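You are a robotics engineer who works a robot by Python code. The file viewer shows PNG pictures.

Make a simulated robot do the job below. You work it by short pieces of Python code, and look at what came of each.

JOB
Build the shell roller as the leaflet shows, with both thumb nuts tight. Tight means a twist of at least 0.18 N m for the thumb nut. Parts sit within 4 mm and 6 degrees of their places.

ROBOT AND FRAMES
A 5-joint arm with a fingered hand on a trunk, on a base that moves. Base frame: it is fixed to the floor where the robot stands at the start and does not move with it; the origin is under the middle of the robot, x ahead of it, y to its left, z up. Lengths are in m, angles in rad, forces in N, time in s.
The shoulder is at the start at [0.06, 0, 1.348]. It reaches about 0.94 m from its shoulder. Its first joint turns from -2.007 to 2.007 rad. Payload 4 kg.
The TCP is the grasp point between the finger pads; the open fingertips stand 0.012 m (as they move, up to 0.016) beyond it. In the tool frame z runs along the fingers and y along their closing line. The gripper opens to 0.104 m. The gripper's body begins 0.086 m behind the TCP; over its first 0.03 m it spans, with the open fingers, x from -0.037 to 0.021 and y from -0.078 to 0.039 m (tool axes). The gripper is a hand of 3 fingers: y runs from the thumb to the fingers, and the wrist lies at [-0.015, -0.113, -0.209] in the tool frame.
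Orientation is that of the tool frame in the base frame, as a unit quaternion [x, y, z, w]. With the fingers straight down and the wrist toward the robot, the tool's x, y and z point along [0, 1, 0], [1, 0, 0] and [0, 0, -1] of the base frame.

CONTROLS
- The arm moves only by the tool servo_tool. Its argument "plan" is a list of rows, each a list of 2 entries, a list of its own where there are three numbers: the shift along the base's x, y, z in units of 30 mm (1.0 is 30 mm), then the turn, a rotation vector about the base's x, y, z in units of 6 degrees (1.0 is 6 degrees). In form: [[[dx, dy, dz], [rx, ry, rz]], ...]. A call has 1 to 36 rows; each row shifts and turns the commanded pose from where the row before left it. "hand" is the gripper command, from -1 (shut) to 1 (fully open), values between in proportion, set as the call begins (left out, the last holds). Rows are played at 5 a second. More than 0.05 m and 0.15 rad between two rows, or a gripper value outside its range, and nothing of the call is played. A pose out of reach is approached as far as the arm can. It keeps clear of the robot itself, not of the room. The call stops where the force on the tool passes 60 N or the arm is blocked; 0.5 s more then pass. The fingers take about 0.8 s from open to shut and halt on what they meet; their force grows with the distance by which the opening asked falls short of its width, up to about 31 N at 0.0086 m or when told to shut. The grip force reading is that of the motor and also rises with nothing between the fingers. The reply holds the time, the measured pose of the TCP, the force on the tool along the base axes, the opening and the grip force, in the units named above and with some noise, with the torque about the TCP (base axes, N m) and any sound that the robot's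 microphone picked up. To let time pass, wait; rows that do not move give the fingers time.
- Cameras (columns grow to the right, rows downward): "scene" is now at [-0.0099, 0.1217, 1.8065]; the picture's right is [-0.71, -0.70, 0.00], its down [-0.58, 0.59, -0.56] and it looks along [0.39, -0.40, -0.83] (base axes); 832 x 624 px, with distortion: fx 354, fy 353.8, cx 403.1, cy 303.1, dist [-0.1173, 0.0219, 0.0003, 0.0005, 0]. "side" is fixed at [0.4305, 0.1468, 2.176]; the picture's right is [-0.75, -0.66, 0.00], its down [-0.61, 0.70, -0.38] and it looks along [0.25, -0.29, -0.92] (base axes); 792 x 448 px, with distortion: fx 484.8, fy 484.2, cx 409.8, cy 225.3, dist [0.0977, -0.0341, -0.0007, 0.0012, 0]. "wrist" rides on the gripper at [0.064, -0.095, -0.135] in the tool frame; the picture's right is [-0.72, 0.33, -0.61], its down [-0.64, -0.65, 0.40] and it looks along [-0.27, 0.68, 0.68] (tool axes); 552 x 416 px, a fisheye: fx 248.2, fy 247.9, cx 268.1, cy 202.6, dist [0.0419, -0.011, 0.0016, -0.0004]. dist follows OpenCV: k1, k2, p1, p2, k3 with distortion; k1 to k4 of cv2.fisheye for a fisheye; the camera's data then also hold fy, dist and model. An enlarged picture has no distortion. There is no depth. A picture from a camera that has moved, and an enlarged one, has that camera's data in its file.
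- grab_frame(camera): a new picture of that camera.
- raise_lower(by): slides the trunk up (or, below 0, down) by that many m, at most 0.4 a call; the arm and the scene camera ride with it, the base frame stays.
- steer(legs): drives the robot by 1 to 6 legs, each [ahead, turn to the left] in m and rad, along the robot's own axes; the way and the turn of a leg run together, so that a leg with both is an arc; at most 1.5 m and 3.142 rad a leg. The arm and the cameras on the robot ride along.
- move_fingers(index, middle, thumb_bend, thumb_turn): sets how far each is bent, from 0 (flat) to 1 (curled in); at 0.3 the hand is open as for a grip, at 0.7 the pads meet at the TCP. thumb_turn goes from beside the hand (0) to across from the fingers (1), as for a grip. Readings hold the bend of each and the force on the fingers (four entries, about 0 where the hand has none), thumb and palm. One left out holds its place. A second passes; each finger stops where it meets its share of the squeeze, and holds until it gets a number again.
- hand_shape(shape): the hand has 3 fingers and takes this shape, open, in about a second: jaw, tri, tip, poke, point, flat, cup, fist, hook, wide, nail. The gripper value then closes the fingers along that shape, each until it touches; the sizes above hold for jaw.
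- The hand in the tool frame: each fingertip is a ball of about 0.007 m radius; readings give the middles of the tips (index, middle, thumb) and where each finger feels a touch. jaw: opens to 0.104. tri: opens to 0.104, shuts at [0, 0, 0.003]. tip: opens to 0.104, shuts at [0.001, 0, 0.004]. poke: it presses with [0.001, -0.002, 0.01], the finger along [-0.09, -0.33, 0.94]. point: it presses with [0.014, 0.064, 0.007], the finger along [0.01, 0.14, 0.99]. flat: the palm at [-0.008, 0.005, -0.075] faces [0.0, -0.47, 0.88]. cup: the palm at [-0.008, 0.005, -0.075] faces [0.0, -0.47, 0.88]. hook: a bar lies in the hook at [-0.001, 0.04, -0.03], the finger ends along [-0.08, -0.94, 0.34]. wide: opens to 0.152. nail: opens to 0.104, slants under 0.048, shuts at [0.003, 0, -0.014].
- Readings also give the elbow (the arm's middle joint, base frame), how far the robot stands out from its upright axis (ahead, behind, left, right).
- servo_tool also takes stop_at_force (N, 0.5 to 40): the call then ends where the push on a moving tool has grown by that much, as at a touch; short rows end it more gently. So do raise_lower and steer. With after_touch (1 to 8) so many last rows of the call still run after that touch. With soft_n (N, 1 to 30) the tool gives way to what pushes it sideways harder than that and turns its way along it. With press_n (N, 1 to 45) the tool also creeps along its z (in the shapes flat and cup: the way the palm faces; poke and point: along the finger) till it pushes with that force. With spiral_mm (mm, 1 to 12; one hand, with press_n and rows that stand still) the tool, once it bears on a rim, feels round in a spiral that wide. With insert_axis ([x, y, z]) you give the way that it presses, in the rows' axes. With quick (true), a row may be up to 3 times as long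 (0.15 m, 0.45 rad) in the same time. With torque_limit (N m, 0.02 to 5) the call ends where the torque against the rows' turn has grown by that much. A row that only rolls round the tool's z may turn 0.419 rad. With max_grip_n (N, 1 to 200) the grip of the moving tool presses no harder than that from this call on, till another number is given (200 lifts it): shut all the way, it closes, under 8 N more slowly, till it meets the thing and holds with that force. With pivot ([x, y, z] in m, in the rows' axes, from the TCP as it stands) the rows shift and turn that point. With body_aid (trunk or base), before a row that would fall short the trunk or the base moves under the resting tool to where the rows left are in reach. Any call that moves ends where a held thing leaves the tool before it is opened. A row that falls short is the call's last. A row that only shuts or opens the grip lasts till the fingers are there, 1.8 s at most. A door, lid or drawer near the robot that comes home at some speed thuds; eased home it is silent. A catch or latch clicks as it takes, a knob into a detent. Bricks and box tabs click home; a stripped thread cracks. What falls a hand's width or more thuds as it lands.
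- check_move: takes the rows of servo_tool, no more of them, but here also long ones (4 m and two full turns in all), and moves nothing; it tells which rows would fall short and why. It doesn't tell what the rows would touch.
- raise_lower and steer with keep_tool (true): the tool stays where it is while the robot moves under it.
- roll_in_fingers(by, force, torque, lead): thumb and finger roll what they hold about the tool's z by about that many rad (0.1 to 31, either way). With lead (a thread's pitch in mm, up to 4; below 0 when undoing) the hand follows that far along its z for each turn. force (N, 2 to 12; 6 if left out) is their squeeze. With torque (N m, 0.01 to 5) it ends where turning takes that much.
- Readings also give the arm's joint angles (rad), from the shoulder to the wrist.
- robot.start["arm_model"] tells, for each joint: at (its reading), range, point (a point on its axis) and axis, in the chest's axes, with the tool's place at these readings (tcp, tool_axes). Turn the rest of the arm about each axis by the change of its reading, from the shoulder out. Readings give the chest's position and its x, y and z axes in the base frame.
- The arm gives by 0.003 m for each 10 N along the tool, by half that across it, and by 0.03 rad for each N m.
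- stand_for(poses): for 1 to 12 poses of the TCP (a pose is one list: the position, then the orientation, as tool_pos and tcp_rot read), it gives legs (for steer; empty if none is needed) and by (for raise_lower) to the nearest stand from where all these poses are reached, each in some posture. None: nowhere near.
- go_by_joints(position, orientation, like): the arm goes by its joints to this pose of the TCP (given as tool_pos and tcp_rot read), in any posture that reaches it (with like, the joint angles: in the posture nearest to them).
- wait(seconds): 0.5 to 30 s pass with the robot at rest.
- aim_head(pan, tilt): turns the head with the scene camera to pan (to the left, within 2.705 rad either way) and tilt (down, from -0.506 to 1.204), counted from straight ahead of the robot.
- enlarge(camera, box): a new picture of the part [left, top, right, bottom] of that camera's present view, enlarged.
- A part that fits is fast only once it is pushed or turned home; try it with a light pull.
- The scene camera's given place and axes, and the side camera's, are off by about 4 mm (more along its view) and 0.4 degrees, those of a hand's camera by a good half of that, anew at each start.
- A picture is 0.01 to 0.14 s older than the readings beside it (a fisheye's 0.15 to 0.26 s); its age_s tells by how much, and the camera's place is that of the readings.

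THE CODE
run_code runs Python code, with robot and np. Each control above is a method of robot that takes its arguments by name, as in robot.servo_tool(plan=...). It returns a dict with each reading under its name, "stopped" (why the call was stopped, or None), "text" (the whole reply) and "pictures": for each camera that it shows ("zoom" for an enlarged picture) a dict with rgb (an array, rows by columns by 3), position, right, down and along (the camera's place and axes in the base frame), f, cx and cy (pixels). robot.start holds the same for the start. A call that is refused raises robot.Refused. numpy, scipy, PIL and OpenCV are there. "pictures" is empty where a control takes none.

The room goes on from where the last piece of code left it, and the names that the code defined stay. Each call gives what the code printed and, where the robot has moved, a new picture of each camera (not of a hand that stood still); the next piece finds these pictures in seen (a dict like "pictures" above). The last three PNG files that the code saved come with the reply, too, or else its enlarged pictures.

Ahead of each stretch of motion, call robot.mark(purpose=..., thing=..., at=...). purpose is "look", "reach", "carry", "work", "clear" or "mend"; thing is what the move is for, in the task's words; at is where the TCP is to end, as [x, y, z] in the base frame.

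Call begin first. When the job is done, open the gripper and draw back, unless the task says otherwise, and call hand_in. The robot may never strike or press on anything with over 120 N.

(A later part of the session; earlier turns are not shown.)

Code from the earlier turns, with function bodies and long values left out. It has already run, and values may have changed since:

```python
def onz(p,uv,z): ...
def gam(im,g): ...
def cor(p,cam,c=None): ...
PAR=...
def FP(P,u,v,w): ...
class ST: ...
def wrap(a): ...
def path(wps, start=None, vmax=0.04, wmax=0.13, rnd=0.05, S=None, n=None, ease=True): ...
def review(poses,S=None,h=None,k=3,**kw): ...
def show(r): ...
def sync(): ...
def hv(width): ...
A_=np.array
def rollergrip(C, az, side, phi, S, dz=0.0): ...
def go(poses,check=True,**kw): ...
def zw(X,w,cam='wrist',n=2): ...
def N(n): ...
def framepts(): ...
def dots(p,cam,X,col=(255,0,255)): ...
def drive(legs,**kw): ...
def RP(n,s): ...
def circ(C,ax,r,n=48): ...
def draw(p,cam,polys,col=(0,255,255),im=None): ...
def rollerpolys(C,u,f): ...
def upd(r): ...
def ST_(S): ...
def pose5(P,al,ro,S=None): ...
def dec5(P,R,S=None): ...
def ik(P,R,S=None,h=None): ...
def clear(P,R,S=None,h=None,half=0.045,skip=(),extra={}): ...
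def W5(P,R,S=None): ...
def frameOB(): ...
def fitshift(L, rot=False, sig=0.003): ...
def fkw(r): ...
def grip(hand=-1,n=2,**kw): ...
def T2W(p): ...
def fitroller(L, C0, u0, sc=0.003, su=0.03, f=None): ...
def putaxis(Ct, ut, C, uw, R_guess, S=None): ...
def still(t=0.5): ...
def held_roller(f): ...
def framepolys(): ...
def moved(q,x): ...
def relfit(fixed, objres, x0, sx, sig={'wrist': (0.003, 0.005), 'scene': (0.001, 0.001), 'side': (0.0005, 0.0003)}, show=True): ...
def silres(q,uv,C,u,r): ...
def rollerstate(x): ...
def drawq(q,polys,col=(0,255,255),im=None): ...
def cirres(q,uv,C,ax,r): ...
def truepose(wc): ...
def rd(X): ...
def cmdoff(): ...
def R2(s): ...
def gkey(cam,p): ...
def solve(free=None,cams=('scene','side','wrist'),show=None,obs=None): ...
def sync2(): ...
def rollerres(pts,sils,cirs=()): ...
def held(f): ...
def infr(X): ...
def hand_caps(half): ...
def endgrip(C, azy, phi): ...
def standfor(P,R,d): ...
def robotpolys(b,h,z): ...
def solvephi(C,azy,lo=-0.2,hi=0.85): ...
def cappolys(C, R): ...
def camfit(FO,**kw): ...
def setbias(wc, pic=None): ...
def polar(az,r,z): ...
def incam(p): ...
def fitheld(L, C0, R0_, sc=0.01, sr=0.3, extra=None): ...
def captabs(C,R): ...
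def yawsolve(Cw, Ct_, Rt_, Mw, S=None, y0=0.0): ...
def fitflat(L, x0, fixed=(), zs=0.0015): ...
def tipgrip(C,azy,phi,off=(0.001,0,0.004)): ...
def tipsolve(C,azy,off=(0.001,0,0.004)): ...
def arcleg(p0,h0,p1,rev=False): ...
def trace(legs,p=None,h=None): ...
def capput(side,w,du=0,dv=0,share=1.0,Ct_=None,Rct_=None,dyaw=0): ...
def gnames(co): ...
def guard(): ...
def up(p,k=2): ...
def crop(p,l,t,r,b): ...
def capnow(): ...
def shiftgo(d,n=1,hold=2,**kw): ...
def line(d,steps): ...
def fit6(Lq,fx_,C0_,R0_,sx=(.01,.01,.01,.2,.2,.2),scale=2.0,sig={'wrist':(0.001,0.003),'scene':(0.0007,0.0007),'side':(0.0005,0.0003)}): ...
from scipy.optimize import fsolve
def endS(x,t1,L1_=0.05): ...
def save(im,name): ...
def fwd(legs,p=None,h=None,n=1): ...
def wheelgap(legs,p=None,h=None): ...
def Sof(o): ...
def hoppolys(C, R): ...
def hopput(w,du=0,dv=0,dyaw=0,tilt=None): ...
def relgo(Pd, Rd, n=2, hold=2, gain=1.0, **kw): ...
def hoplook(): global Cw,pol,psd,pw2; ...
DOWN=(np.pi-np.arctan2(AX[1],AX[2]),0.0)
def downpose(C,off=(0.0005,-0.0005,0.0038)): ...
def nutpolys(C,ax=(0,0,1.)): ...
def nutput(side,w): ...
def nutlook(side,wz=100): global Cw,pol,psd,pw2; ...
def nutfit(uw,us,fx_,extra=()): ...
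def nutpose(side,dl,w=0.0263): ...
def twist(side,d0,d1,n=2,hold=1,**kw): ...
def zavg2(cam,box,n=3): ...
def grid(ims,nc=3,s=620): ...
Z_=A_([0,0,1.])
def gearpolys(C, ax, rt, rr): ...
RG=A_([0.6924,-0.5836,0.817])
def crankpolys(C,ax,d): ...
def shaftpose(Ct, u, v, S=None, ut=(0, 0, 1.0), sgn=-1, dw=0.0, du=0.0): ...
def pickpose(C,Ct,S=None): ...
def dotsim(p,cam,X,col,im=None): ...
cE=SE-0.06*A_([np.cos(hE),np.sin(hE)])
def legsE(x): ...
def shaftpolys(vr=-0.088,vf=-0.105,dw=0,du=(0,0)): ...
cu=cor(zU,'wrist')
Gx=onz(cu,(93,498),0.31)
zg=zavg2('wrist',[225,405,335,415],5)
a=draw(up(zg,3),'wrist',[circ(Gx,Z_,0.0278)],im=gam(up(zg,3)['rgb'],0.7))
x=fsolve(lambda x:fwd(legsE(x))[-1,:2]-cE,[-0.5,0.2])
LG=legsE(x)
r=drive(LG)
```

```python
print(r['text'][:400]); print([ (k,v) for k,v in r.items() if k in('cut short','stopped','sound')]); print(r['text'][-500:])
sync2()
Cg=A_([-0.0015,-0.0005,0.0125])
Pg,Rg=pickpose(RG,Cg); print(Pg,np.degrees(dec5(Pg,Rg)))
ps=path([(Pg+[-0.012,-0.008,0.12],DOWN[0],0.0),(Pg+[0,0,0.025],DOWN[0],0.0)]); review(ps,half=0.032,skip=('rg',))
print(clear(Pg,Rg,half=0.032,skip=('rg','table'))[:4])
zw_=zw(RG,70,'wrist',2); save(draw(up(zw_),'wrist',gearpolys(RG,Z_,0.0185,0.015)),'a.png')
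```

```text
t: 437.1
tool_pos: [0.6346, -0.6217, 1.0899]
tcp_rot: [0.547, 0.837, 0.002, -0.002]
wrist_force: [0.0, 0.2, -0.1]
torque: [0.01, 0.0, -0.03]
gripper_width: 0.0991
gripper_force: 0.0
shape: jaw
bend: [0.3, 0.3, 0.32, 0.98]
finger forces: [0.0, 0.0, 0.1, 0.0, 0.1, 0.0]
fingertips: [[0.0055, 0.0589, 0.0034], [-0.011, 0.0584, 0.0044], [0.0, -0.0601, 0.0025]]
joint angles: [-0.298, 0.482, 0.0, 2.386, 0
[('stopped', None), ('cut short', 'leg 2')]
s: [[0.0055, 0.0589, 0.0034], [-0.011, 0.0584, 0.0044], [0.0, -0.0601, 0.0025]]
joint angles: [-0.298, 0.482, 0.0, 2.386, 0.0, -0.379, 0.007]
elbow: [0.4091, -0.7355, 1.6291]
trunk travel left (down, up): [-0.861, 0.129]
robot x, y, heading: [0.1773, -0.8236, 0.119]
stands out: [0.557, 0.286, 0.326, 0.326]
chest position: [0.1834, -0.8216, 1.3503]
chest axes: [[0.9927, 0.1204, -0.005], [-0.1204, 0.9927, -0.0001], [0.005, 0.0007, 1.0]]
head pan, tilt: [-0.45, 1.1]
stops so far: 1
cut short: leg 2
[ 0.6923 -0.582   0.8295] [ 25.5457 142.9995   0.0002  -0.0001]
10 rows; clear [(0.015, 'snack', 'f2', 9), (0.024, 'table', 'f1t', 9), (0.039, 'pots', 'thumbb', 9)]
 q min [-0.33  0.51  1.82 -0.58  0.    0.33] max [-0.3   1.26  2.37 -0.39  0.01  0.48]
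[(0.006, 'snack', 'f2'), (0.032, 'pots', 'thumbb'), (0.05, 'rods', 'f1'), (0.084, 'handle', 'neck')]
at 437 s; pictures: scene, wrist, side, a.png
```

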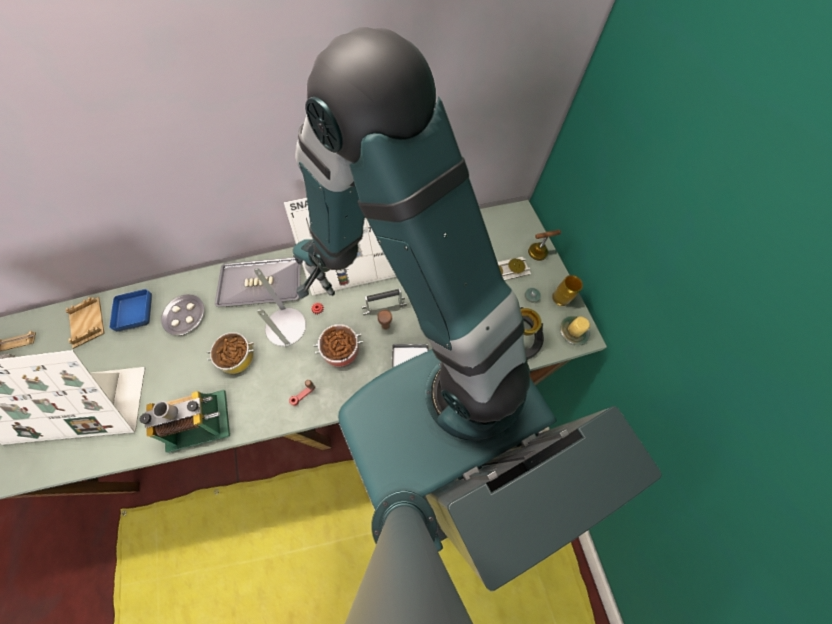

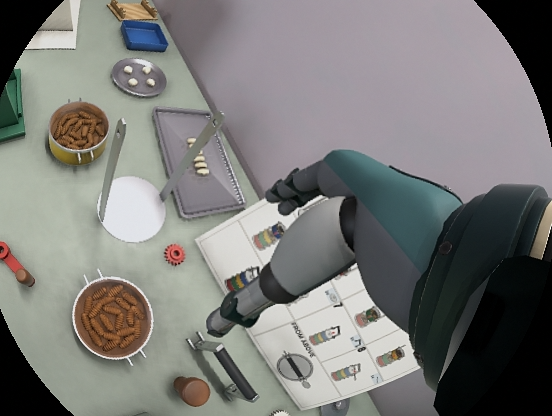

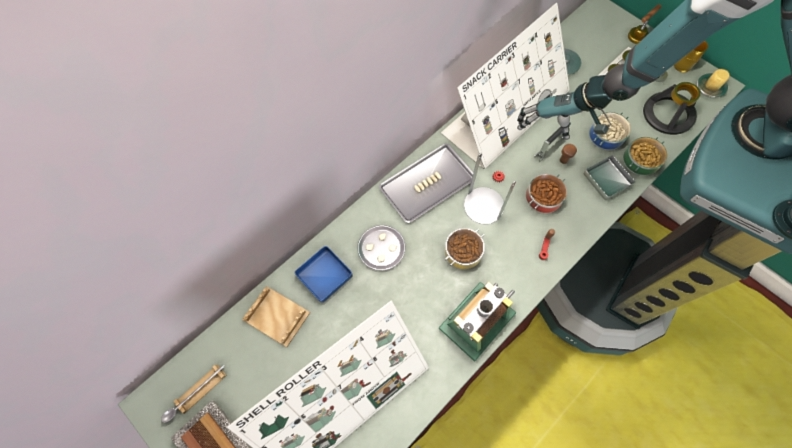

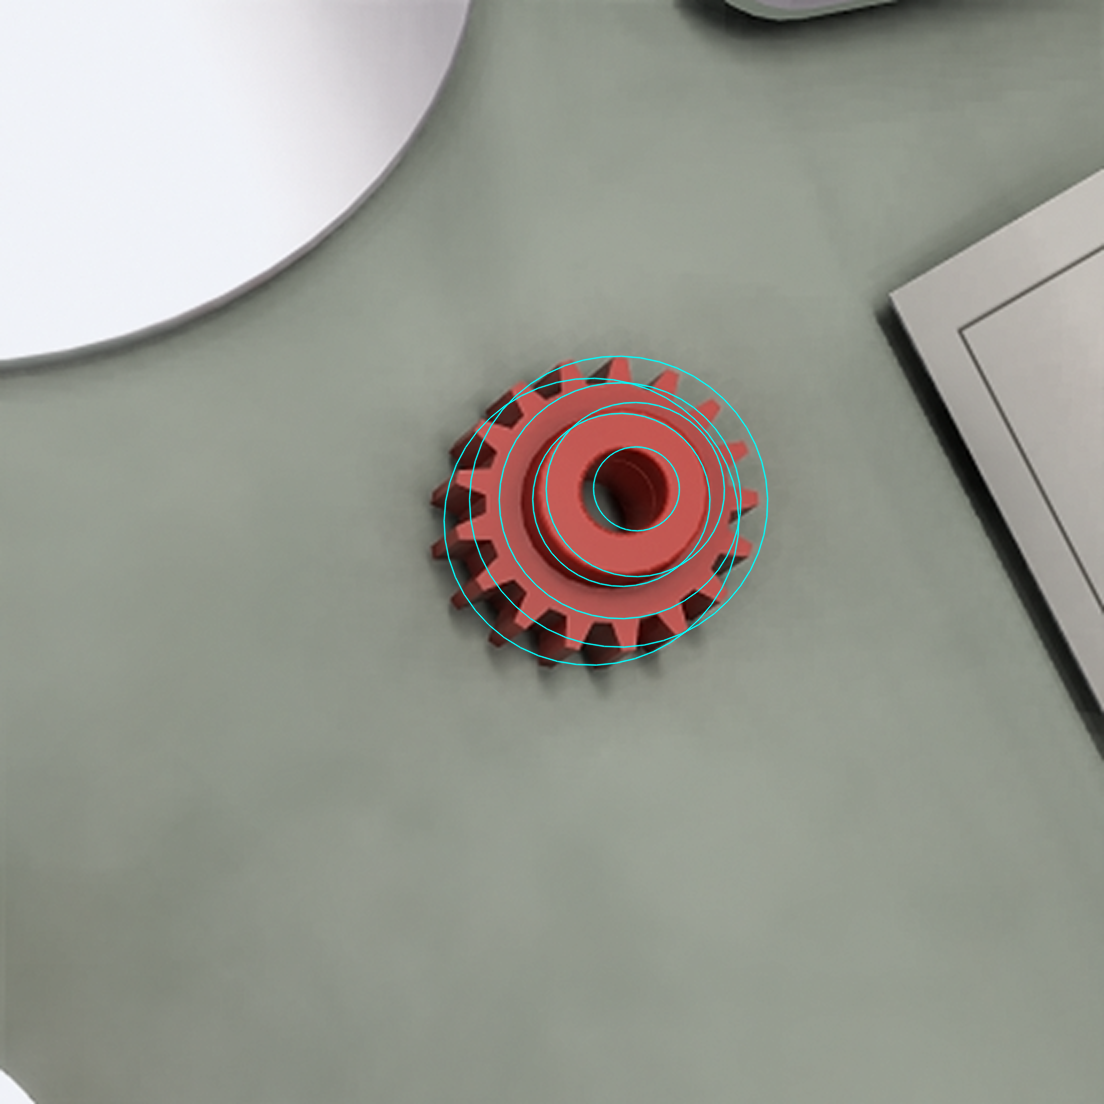

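```python
robot.mark(purpose='reach',thing='small red gear',at=[float(x) for x in Pg])
ps=path([(Pg+[-0.012,-0.008,0.12],DOWN[0],0.0),(Pg+[0,0,0.022],DOWN[0],0.0)])
r=go(ps+[ps[-1]],hand=hv(0.049)); r=still(); print(r['fingertips'],ST.P,np.degrees(dec5(ST.P,ST.R)),ST.R[:,2],r['chest axes'])
def tipballs(r,P=None,R=None):
    P=ST.P if P is None else P; R=ST.R if R is None else R
    return [P+R@A_(t) for t in r['fingertips']]
def ballpolys(p,cam,Xs,rad=0.007):
    q=cor(p,cam); return [circ(X,X-q['position'],rad) for X in Xs]
zw_=zw(RG+[0,0,0.02],130,'wrist',2); zs_=zw(RG+[0,0,0.02],50,'side',3); zc_=zw(RG+[0,0,0.02],50,'scene',3)
save(draw(up(zw_),'wrist',gearpolys(RG,Z_,0.0185,0.015)+ballpolys(zw_,'wrist',tipballs(r))),'a.png')
save(draw(up(zs_),'side',gearpolys(RG,Z_,0.0185,0.015)+ballpolys(zs_,'side',tipballs(r))),'b.png')
save(draw(zc_,'scene',gearpolys(RG,Z_,0.0185,0.015)+ballpolys(zc_,'scene',tipballs(r))),'c.png')
```

```text
t 440.2 stop None P [ 0.6926 -0.5811  0.8503] dP mm [ 0.3  0.9 -1.2] dR deg [ 0.09  0.23 -0.13] F [0.0, 0.6, -0.2] T [0.01, -0.01, 0.01] w 0.049 gf 0.0 ff [0.0, 0.0, 0.0, 0.0, 0.0, 0.0]
{"joints allow a turn about the tool's z of": [0.0, 0.0], 'stops so far': 1}
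[[0.0051, 0.0308, 0.0042], [-0.011, 0.0327, 0.0046], [0.0, -0.0316, 0.0031]] [ 0.6926 -0.5816  0.8506] [ 25.5834 143.0868   0.1815  -0.0335] [-0.0072 -0.0002 -1.    ] [[0.9927, 0.1204, -0.0053], [-0.1204, 0.9927, -0.0002], [0.0052, 0.0008, 1.0]]
at 441 s; pictures: scene, wrist, side, a.png, b.png, c.png
```

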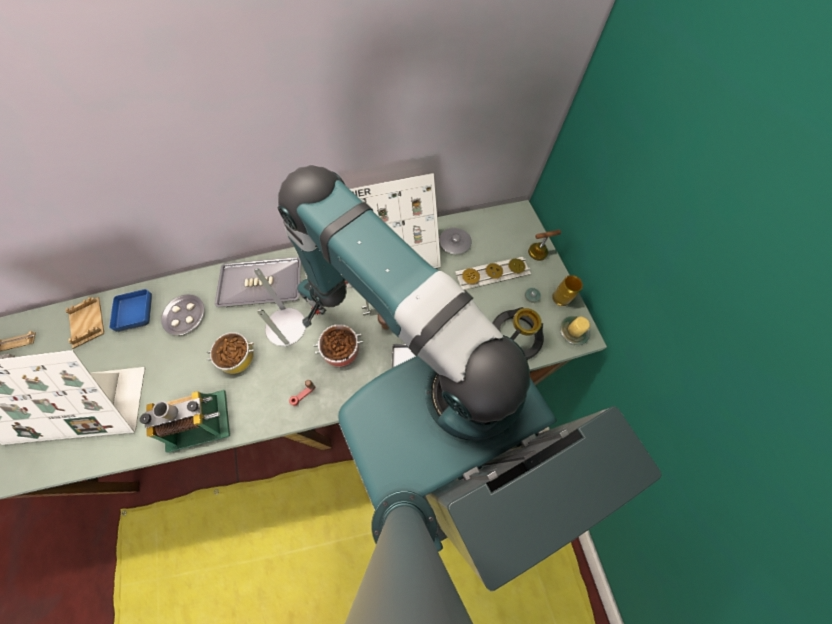

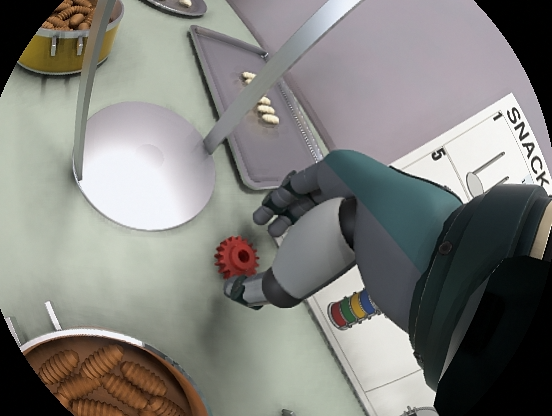

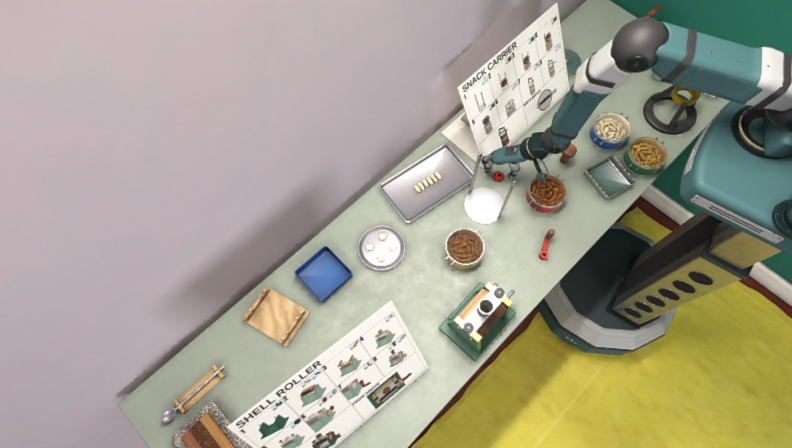

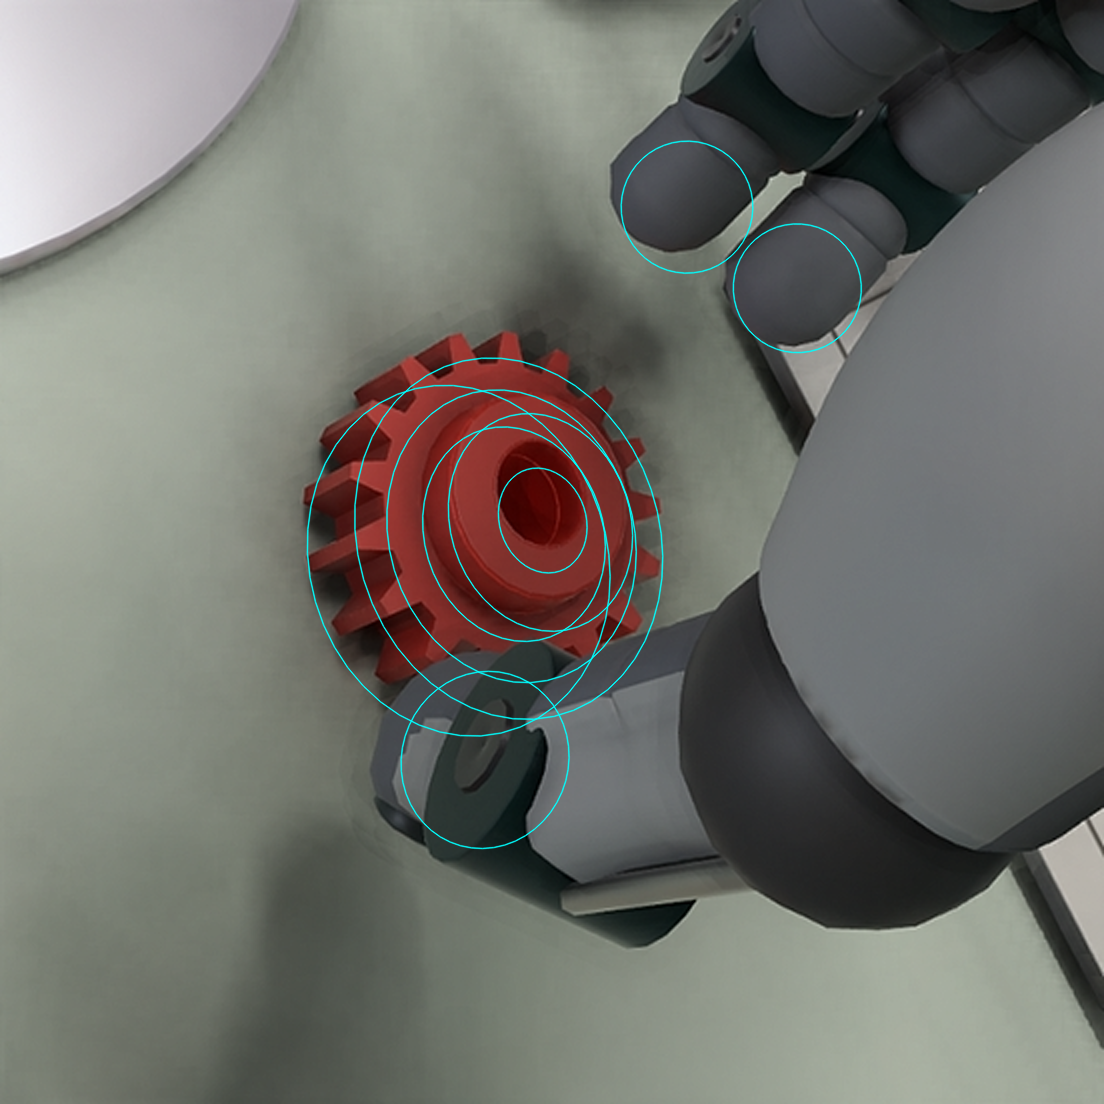

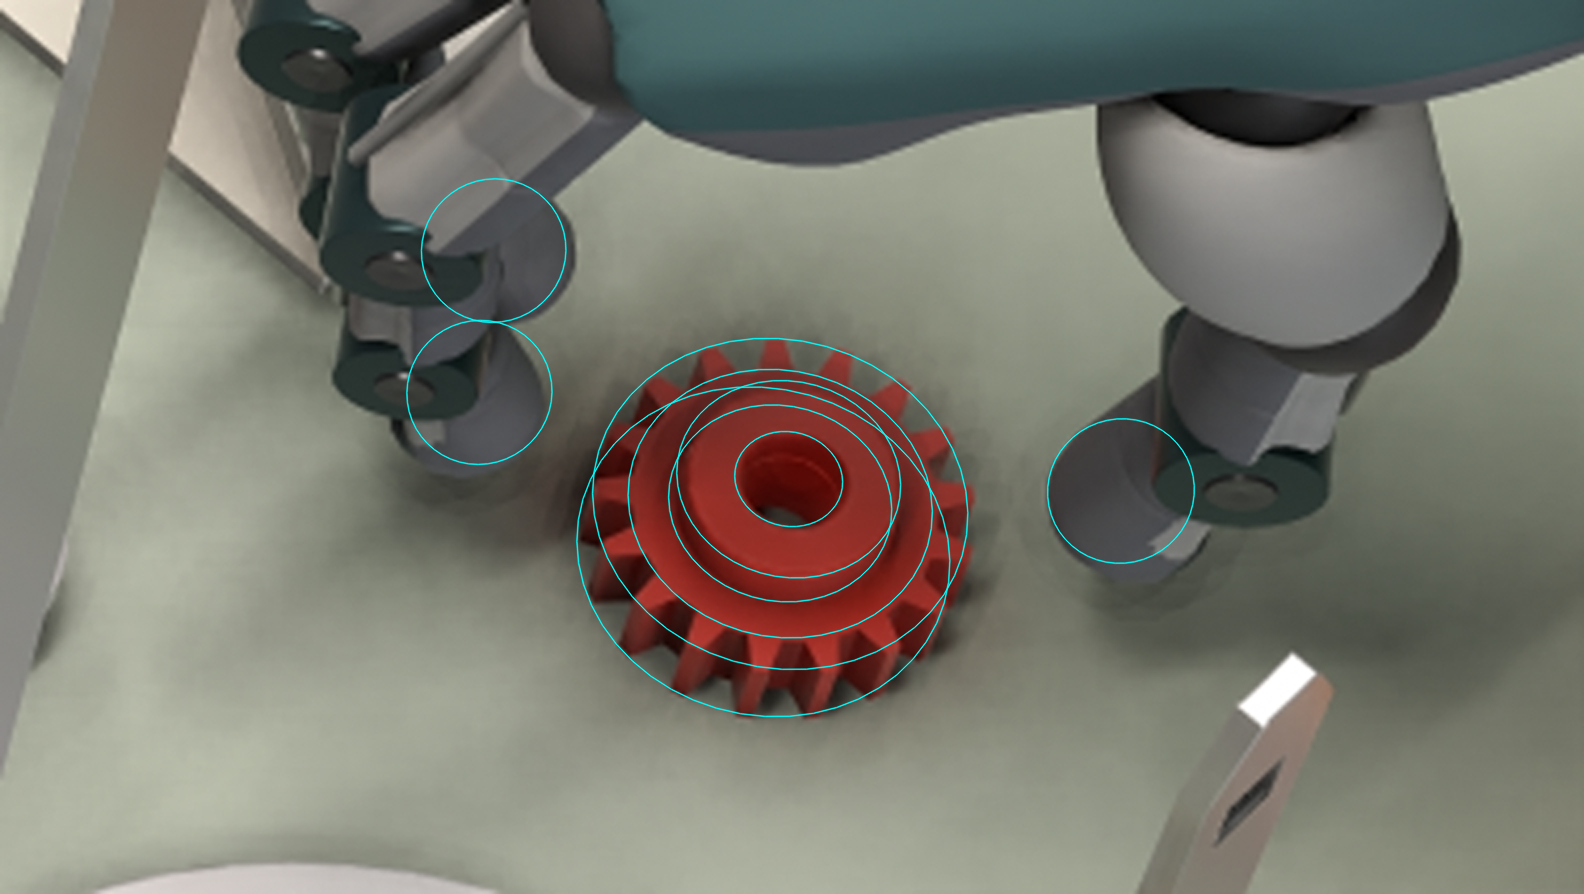

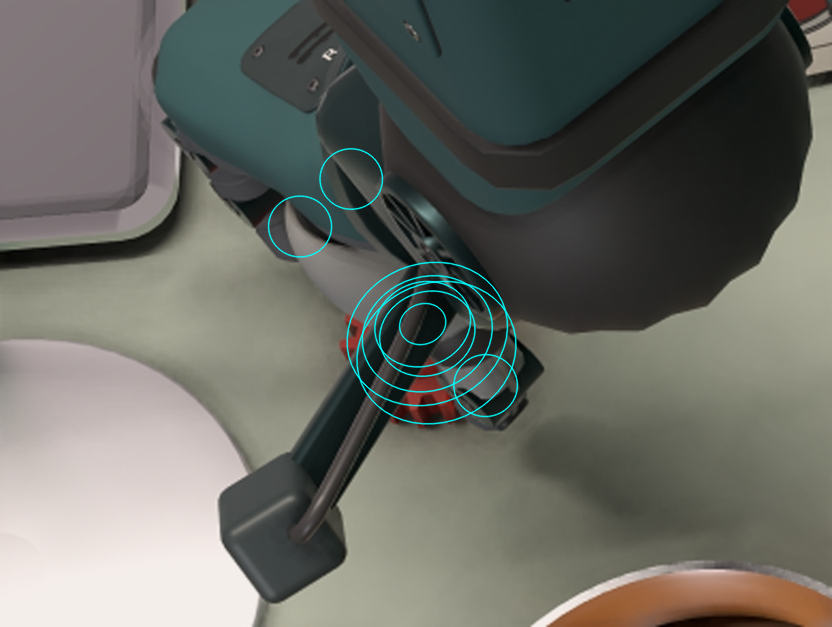

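```python
steps=[[0.0002,-0.0002,-0.005]]*3+[[0,0,-0.0015]]*5
r=go(line(None,steps),stop_at_force=2.0); print(r.get('touch'),r['fingertips'],r['finger forces'])
```

```text
t 442.7 stop stopped in row 7: the force on the tool changed by as much as was asked; the commanded pose now lies on the row's line, as far along as the tool got P [ 0.6921 -0.5825  0.8325] dP mm [-0.8  0.1  3.5] dR deg [ 0.03  0.13 -0.13] F [-0.6, -0.9, 0.7] T [0.0, 0.0, -0.04] w 0.049 gf 0.0 ff [0.1, 0.0, 0.0, 0.1, 0.1, 0.1]
{"joints allow a turn about the tool's z of": [0.0, 0.0], 'stops so far': 1, 'stopped in row 7': "the force on the tool changed by as much as was asked; the commanded pose now lies on the row's line, as far along as the tool got"}
None [[0.0051, 0.0308, 0.0042], [-0.011, 0.0327, 0.0046], [0.0, -0.0316, 0.0031]] [0.1, 0.0, 0.0, 0.1, 0.1, 0.1]
at 443 s; pictures: scene, wrist, side
```

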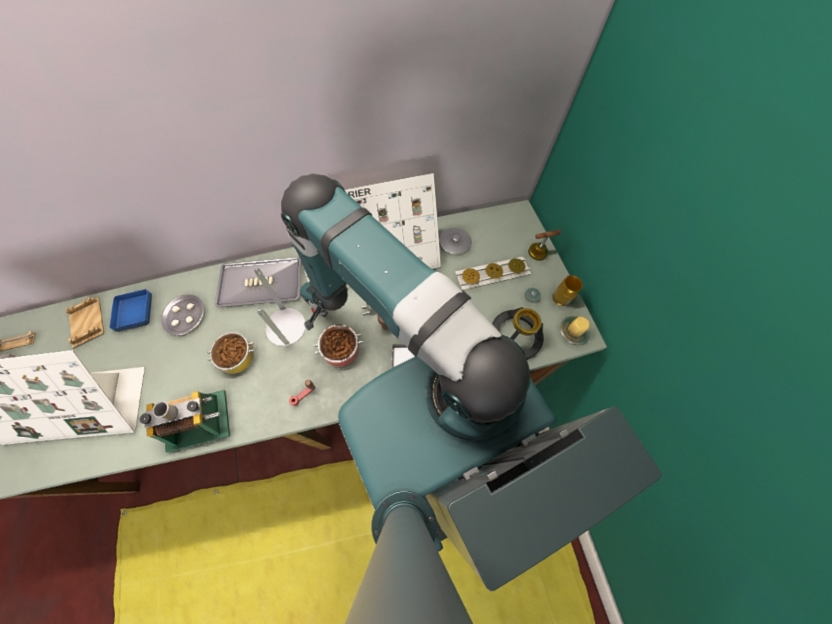

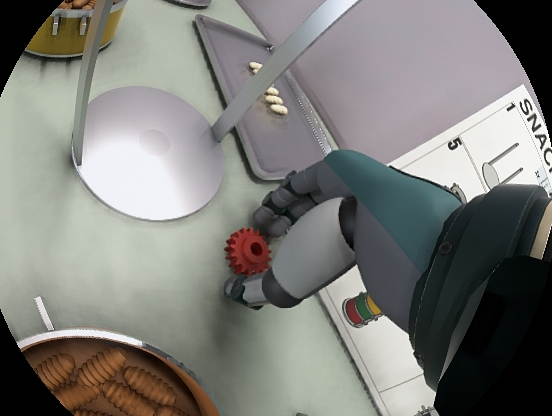

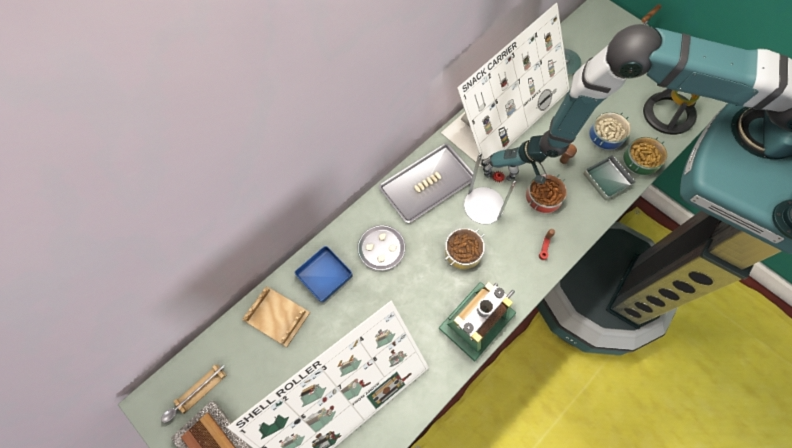

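```python
zw_=zw(RG+[0,0,0.008],110,'wrist',2); zs_=zw(RG+[0,0,0.008],50,'side',3)
save(draw(up(zw_),'wrist',gearpolys(RG,Z_,0.0185,0.015)[1:]+ballpolys(zw_,'wrist',tipballs(r)),im=gam(up(zw_)['rgb'],0.7)),'a.png')
save(draw(up(zs_),'side',ballpolys(zs_,'side',tipballs(r)),im=gam(up(zs_)['rgb'],0.7)),'b.png')
```

```text
at 443 s; pictures: a.png, b.png
```

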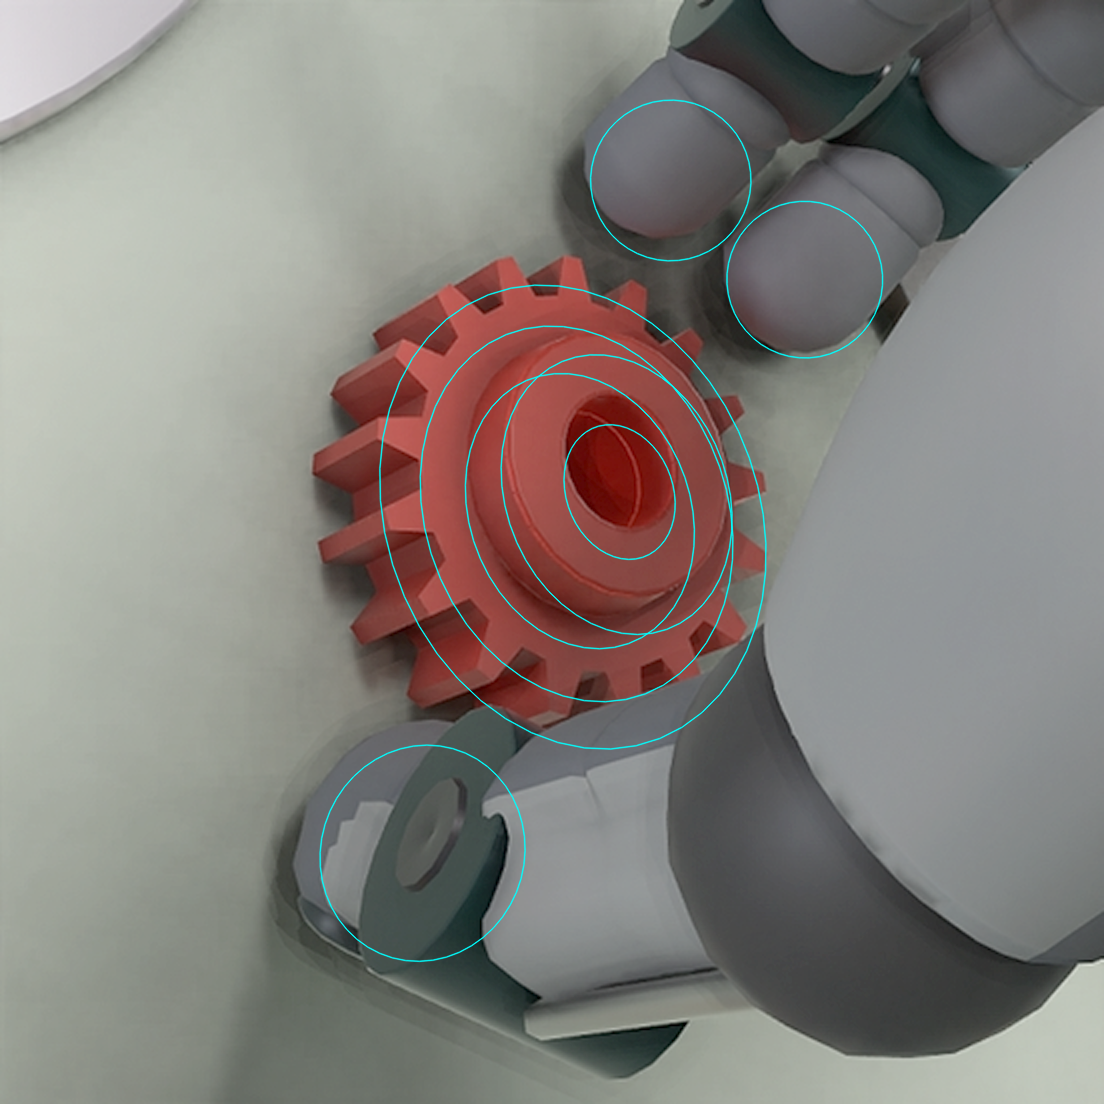

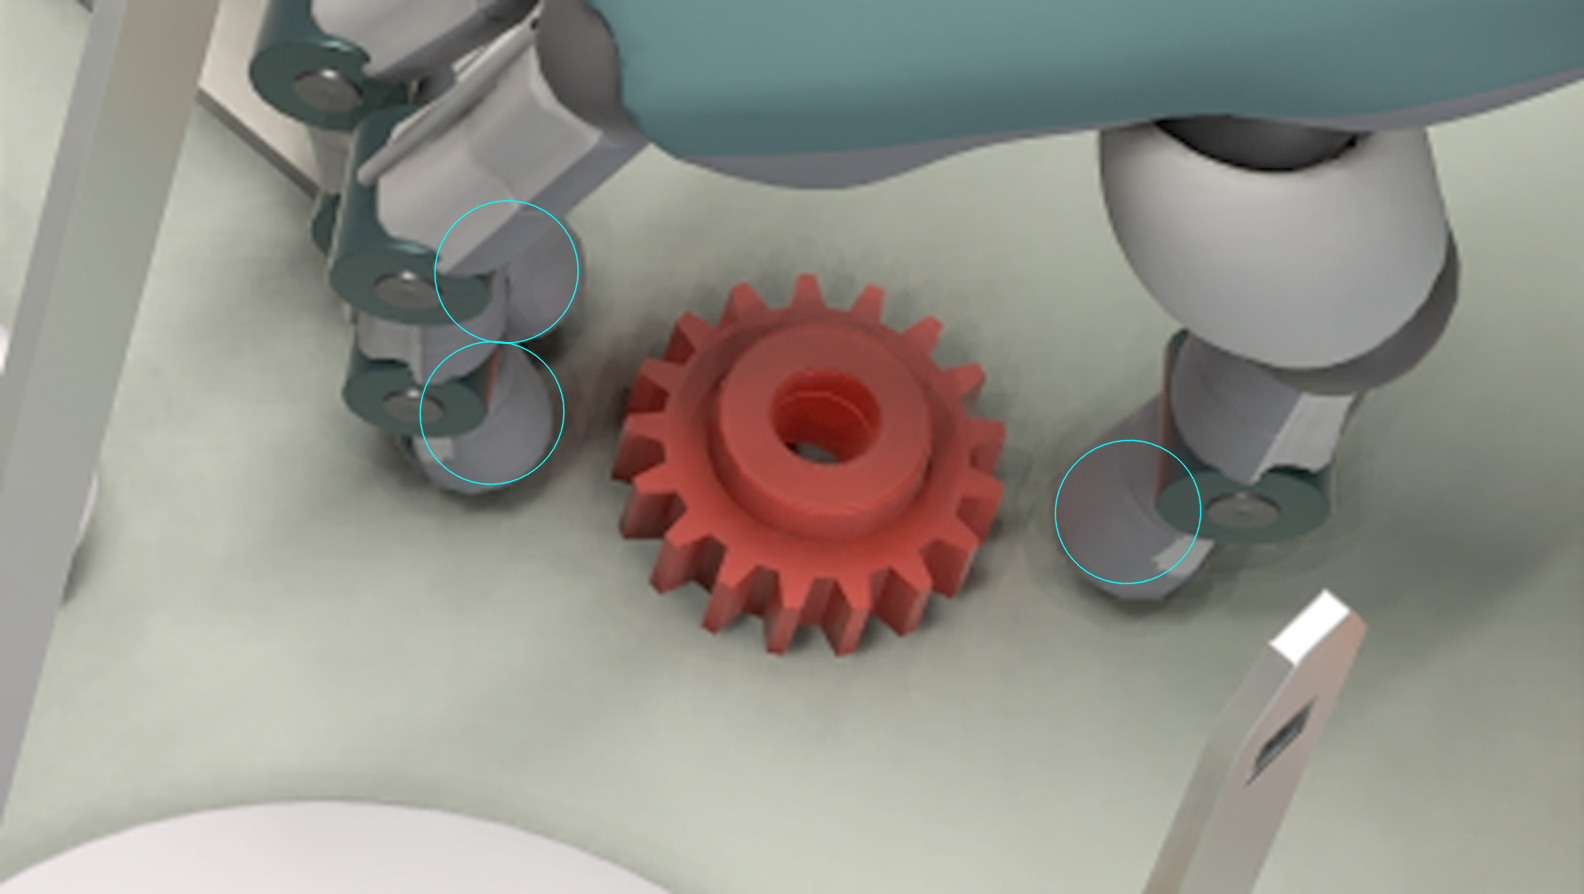

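```python
r=shiftgo([0,0,-0.0013],1,1); print(r.get('touch'),r['finger forces'])
r=grip(-1,3,max_grip_n=14); print(r.get('touch'),r['finger forces'])
zw_=zw(RG+[0,0,0.008],110,'wrist',2); zs_=zw(RG+[0,0,0.008],50,'side',3)
save(draw(up(zw_),'wrist',gearpolys(RG,Z_,0.0185,0.015)[1:],im=gam(up(zw_)['rgb'],0.7)),'a.png')
save(draw(up(zs_),'side',gearpolys(RG,Z_,0.0185,0.015)[1:],im=gam(up(zs_)['rgb'],0.7)),'b.png')
```

```text
t 443.2 stop None P [ 0.6937 -0.582   0.8317] dP mm [1.6 0.5 0.5] dR deg [ 0.06 -0.08 -0.01] F [0.5, -1.2, 1.9] T [0.02, -0.04, -0.03] w 0.0488 gf 0.1 ff [1.4, 0.5, 0.0, 0.1, 0.0, 0.1]
{'touch': [[0.0113, 0.0331, 0.012], [-0.0082, 0.0311, 0.0122], None], "joints allow a turn about the tool's z of": [0.0, 0.0], 'stops so far': 1}
[[0.0113, 0.0331, 0.012], [-0.0082, 0.0311, 0.0122], None] [1.4, 0.5, 0.0, 0.1, 0.0, 0.1]
t 444.7 stop None P [ 0.6917 -0.5812  0.8325] dP mm [-0.4  1.3  1.3] dR deg [ 0.06 -0.08 -0.01] F [0.7, -0.3, 3.2] T [0.07, -0.04, -0.03] w 0.0268 gf 13.8 ff [9.0, 2.1, 0.0, 0.0, 8.5, 0.0]
{'mean force': [0.62, 0.13, 2.24], 'touch': [[0.007, 0.0168, 0.0058], [-0.0085, 0.0135, 0.0029], [0.0007, -0.0158, 0.003]], "joints allow a turn about the tool's z of": [0.0, 0.0], 'stops so far': 1}
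tips [[0.0057, 0.0201, 0.0041], [-0.0106, 0.0171, 0.0023], [-0.0003, -0.0207, 0.0019]] bend [0.6, 0.62, 0.59, 1.0]
[[0.007, 0.0168, 0.0058], [-0.0085, 0.0135, 0.0029], [0.0007, -0.0158, 0.003]] [9.0, 2.1, 0.0, 0.0, 8.5, 0.0]
at 445 s; pictures: scene, wrist, side, a.png, b.png
```

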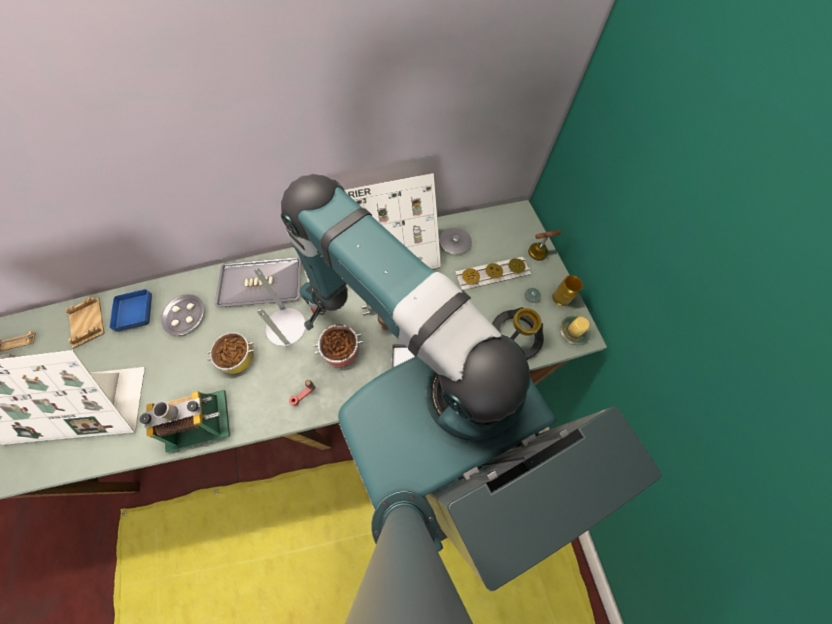

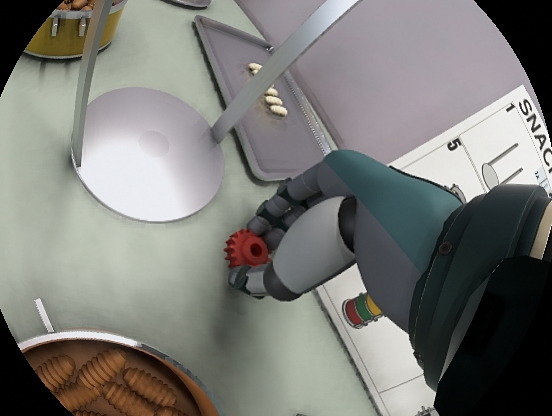

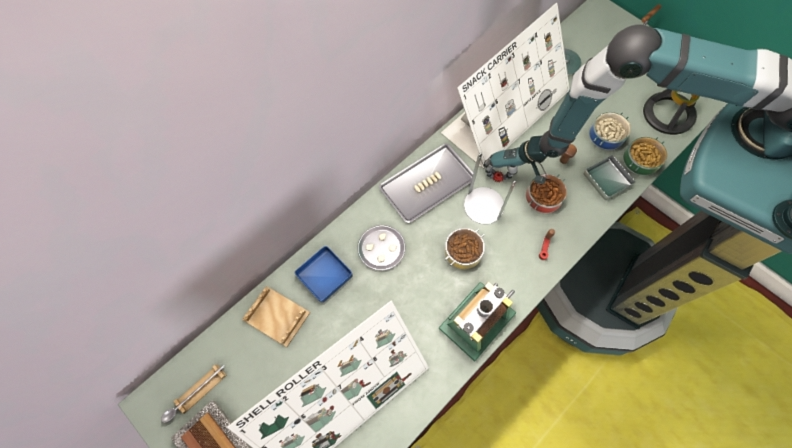

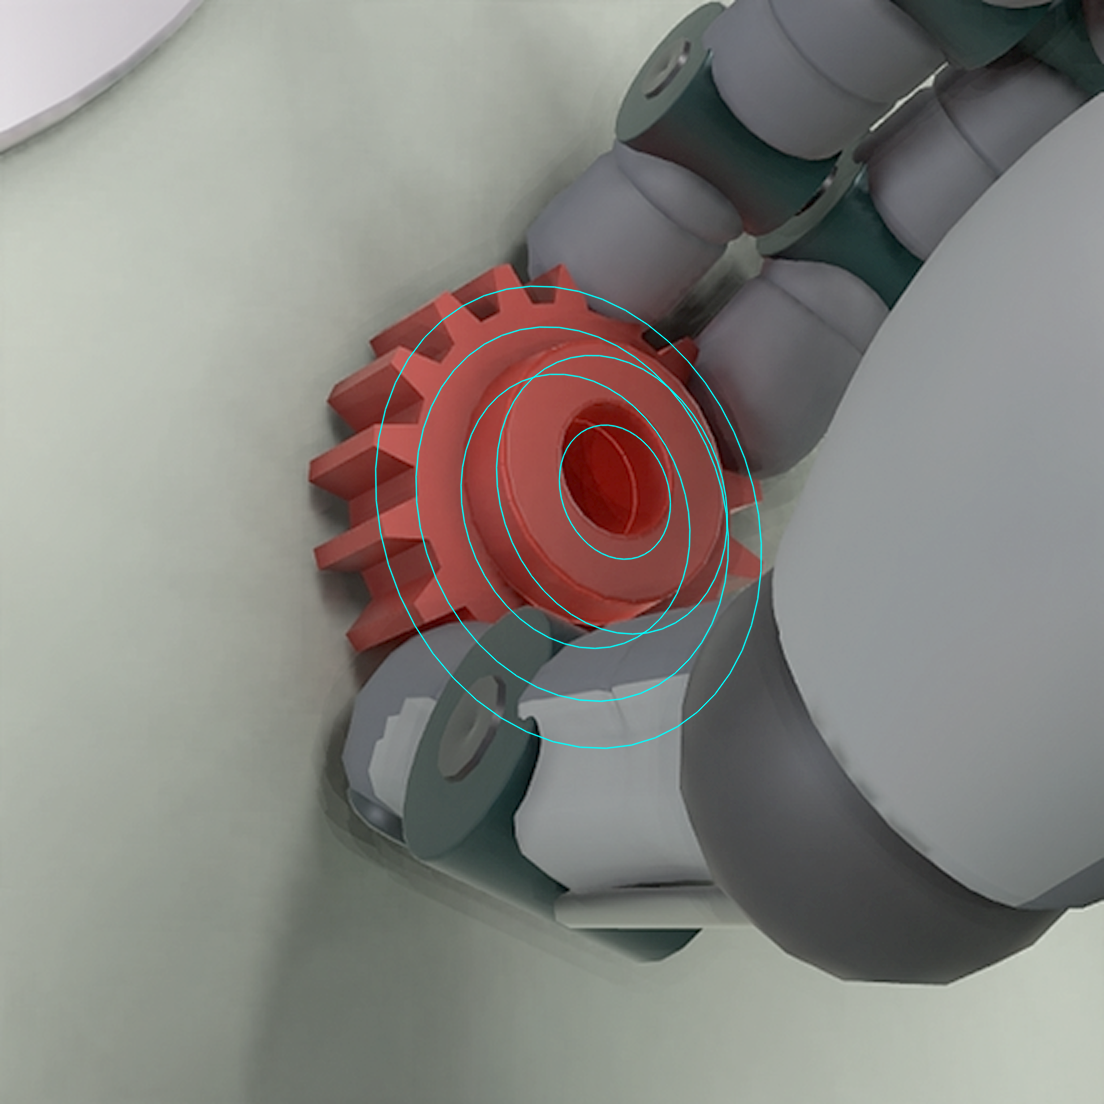

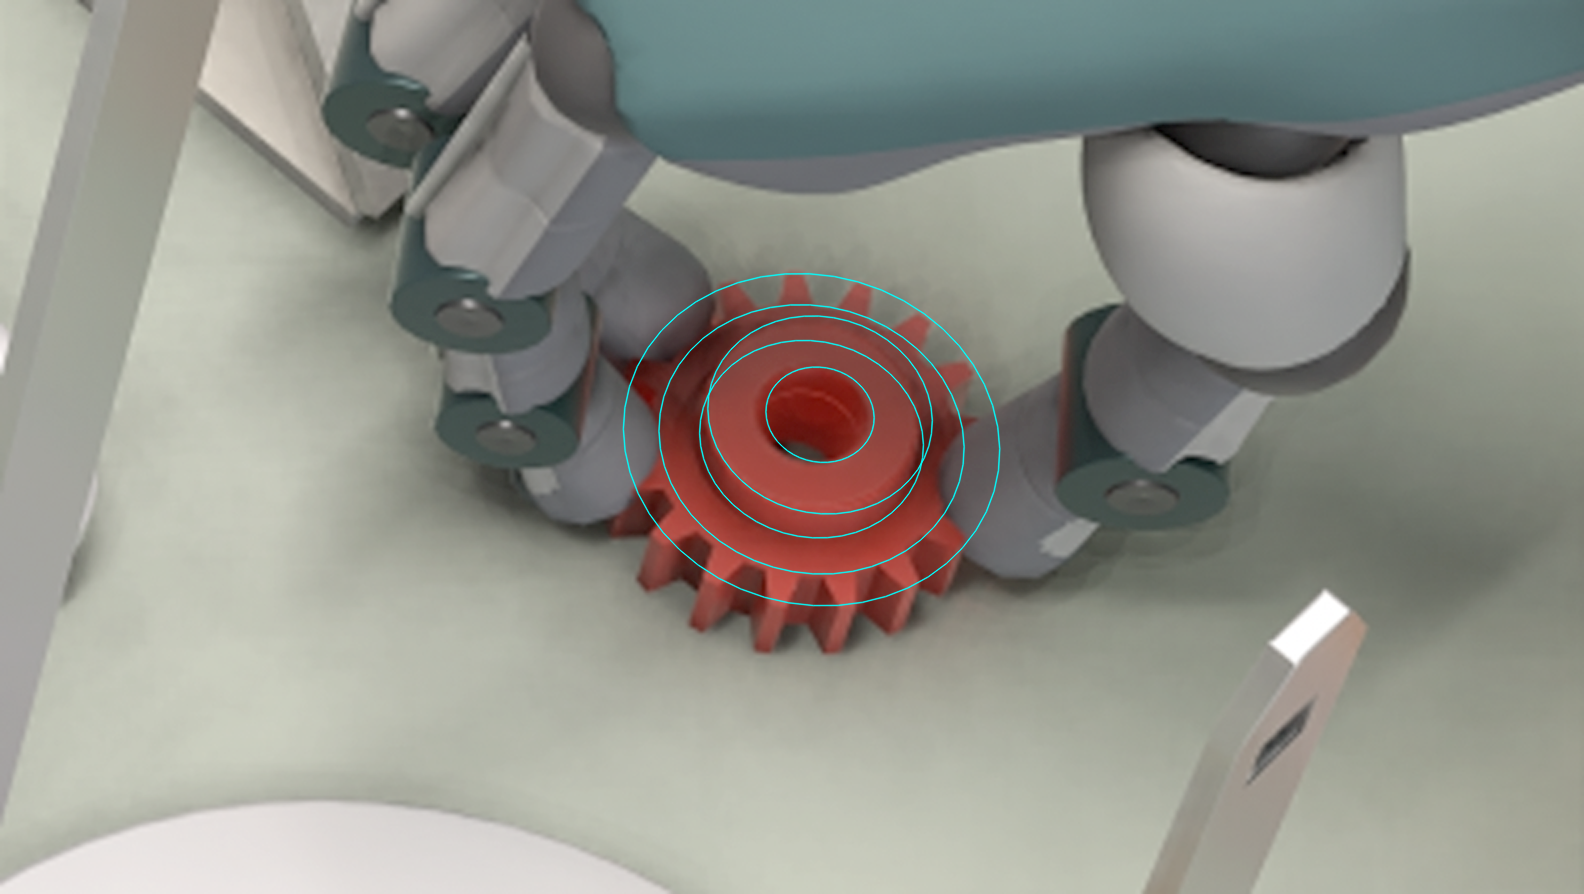

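```python
robot.mark(purpose='carry',thing='small red gear',at=[float(x) for x in FP(PAR,0.0215,-0.085,-0.0165)])
z0=zw_; tips0=r['fingertips']
r=go(line(None,[[0,0,0.004],[0,0,0.008],[-0.002,-0.001,0.012],[-0.002,-0.001,0.012],[0,0,0]])); r=still(); print(r.get('touch'),r['finger forces'],r['fingertips'])
def tool2w(X): return ST.P+ST.R@A_(X)
z1=zw(tool2w([0,0,0.004]),110,'wrist',2); zs_=zw(tool2w([0,0,0.004]),50,'side',3)
save(np.hstack([gam(up(z0)['rgb'],0.7)[150:950,200:1000],gam(up(z1)['rgb'],0.7)[150:950,200:1000]]),'a.png'); save(gam(up(zs_)['rgb'],0.7),'b.png')
```

```text
t 445.9 stop None P [ 0.6889 -0.5857  0.868 ] dP mm [ 0.8 -1.2  0.8] dR deg [ 0.01 -0.17 -0.  ] F [0.4, 0.5, 0.5] T [-0.01, -0.01, 0.03] w 0.0258 gf 14.0 ff [8.3, 2.9, 0.0, 0.0, 11.8, 0.1]
{'touch': [[0.0061, 0.015, 0.0045], [-0.0089, 0.013, 0.0029], [0.0006, -0.0149, 0.0024]], "joints allow a turn about the tool's z of": [0.0, 0.0], 'stops so far': 1}
[[0.006, 0.0148, 0.0041], [-0.0089, 0.0127, 0.0029], [0.0016, -0.0154, 0.0032]] [8.4, 2.9, 0.0, 0.0, 11.6, 0.1] [[0.0071, 0.02, 0.0037], [-0.0106, 0.0171, 0.0023], [0.0003, -0.0205, 0.0035]]
at 446 s; pictures: scene, wrist, side, a.png, b.png
```

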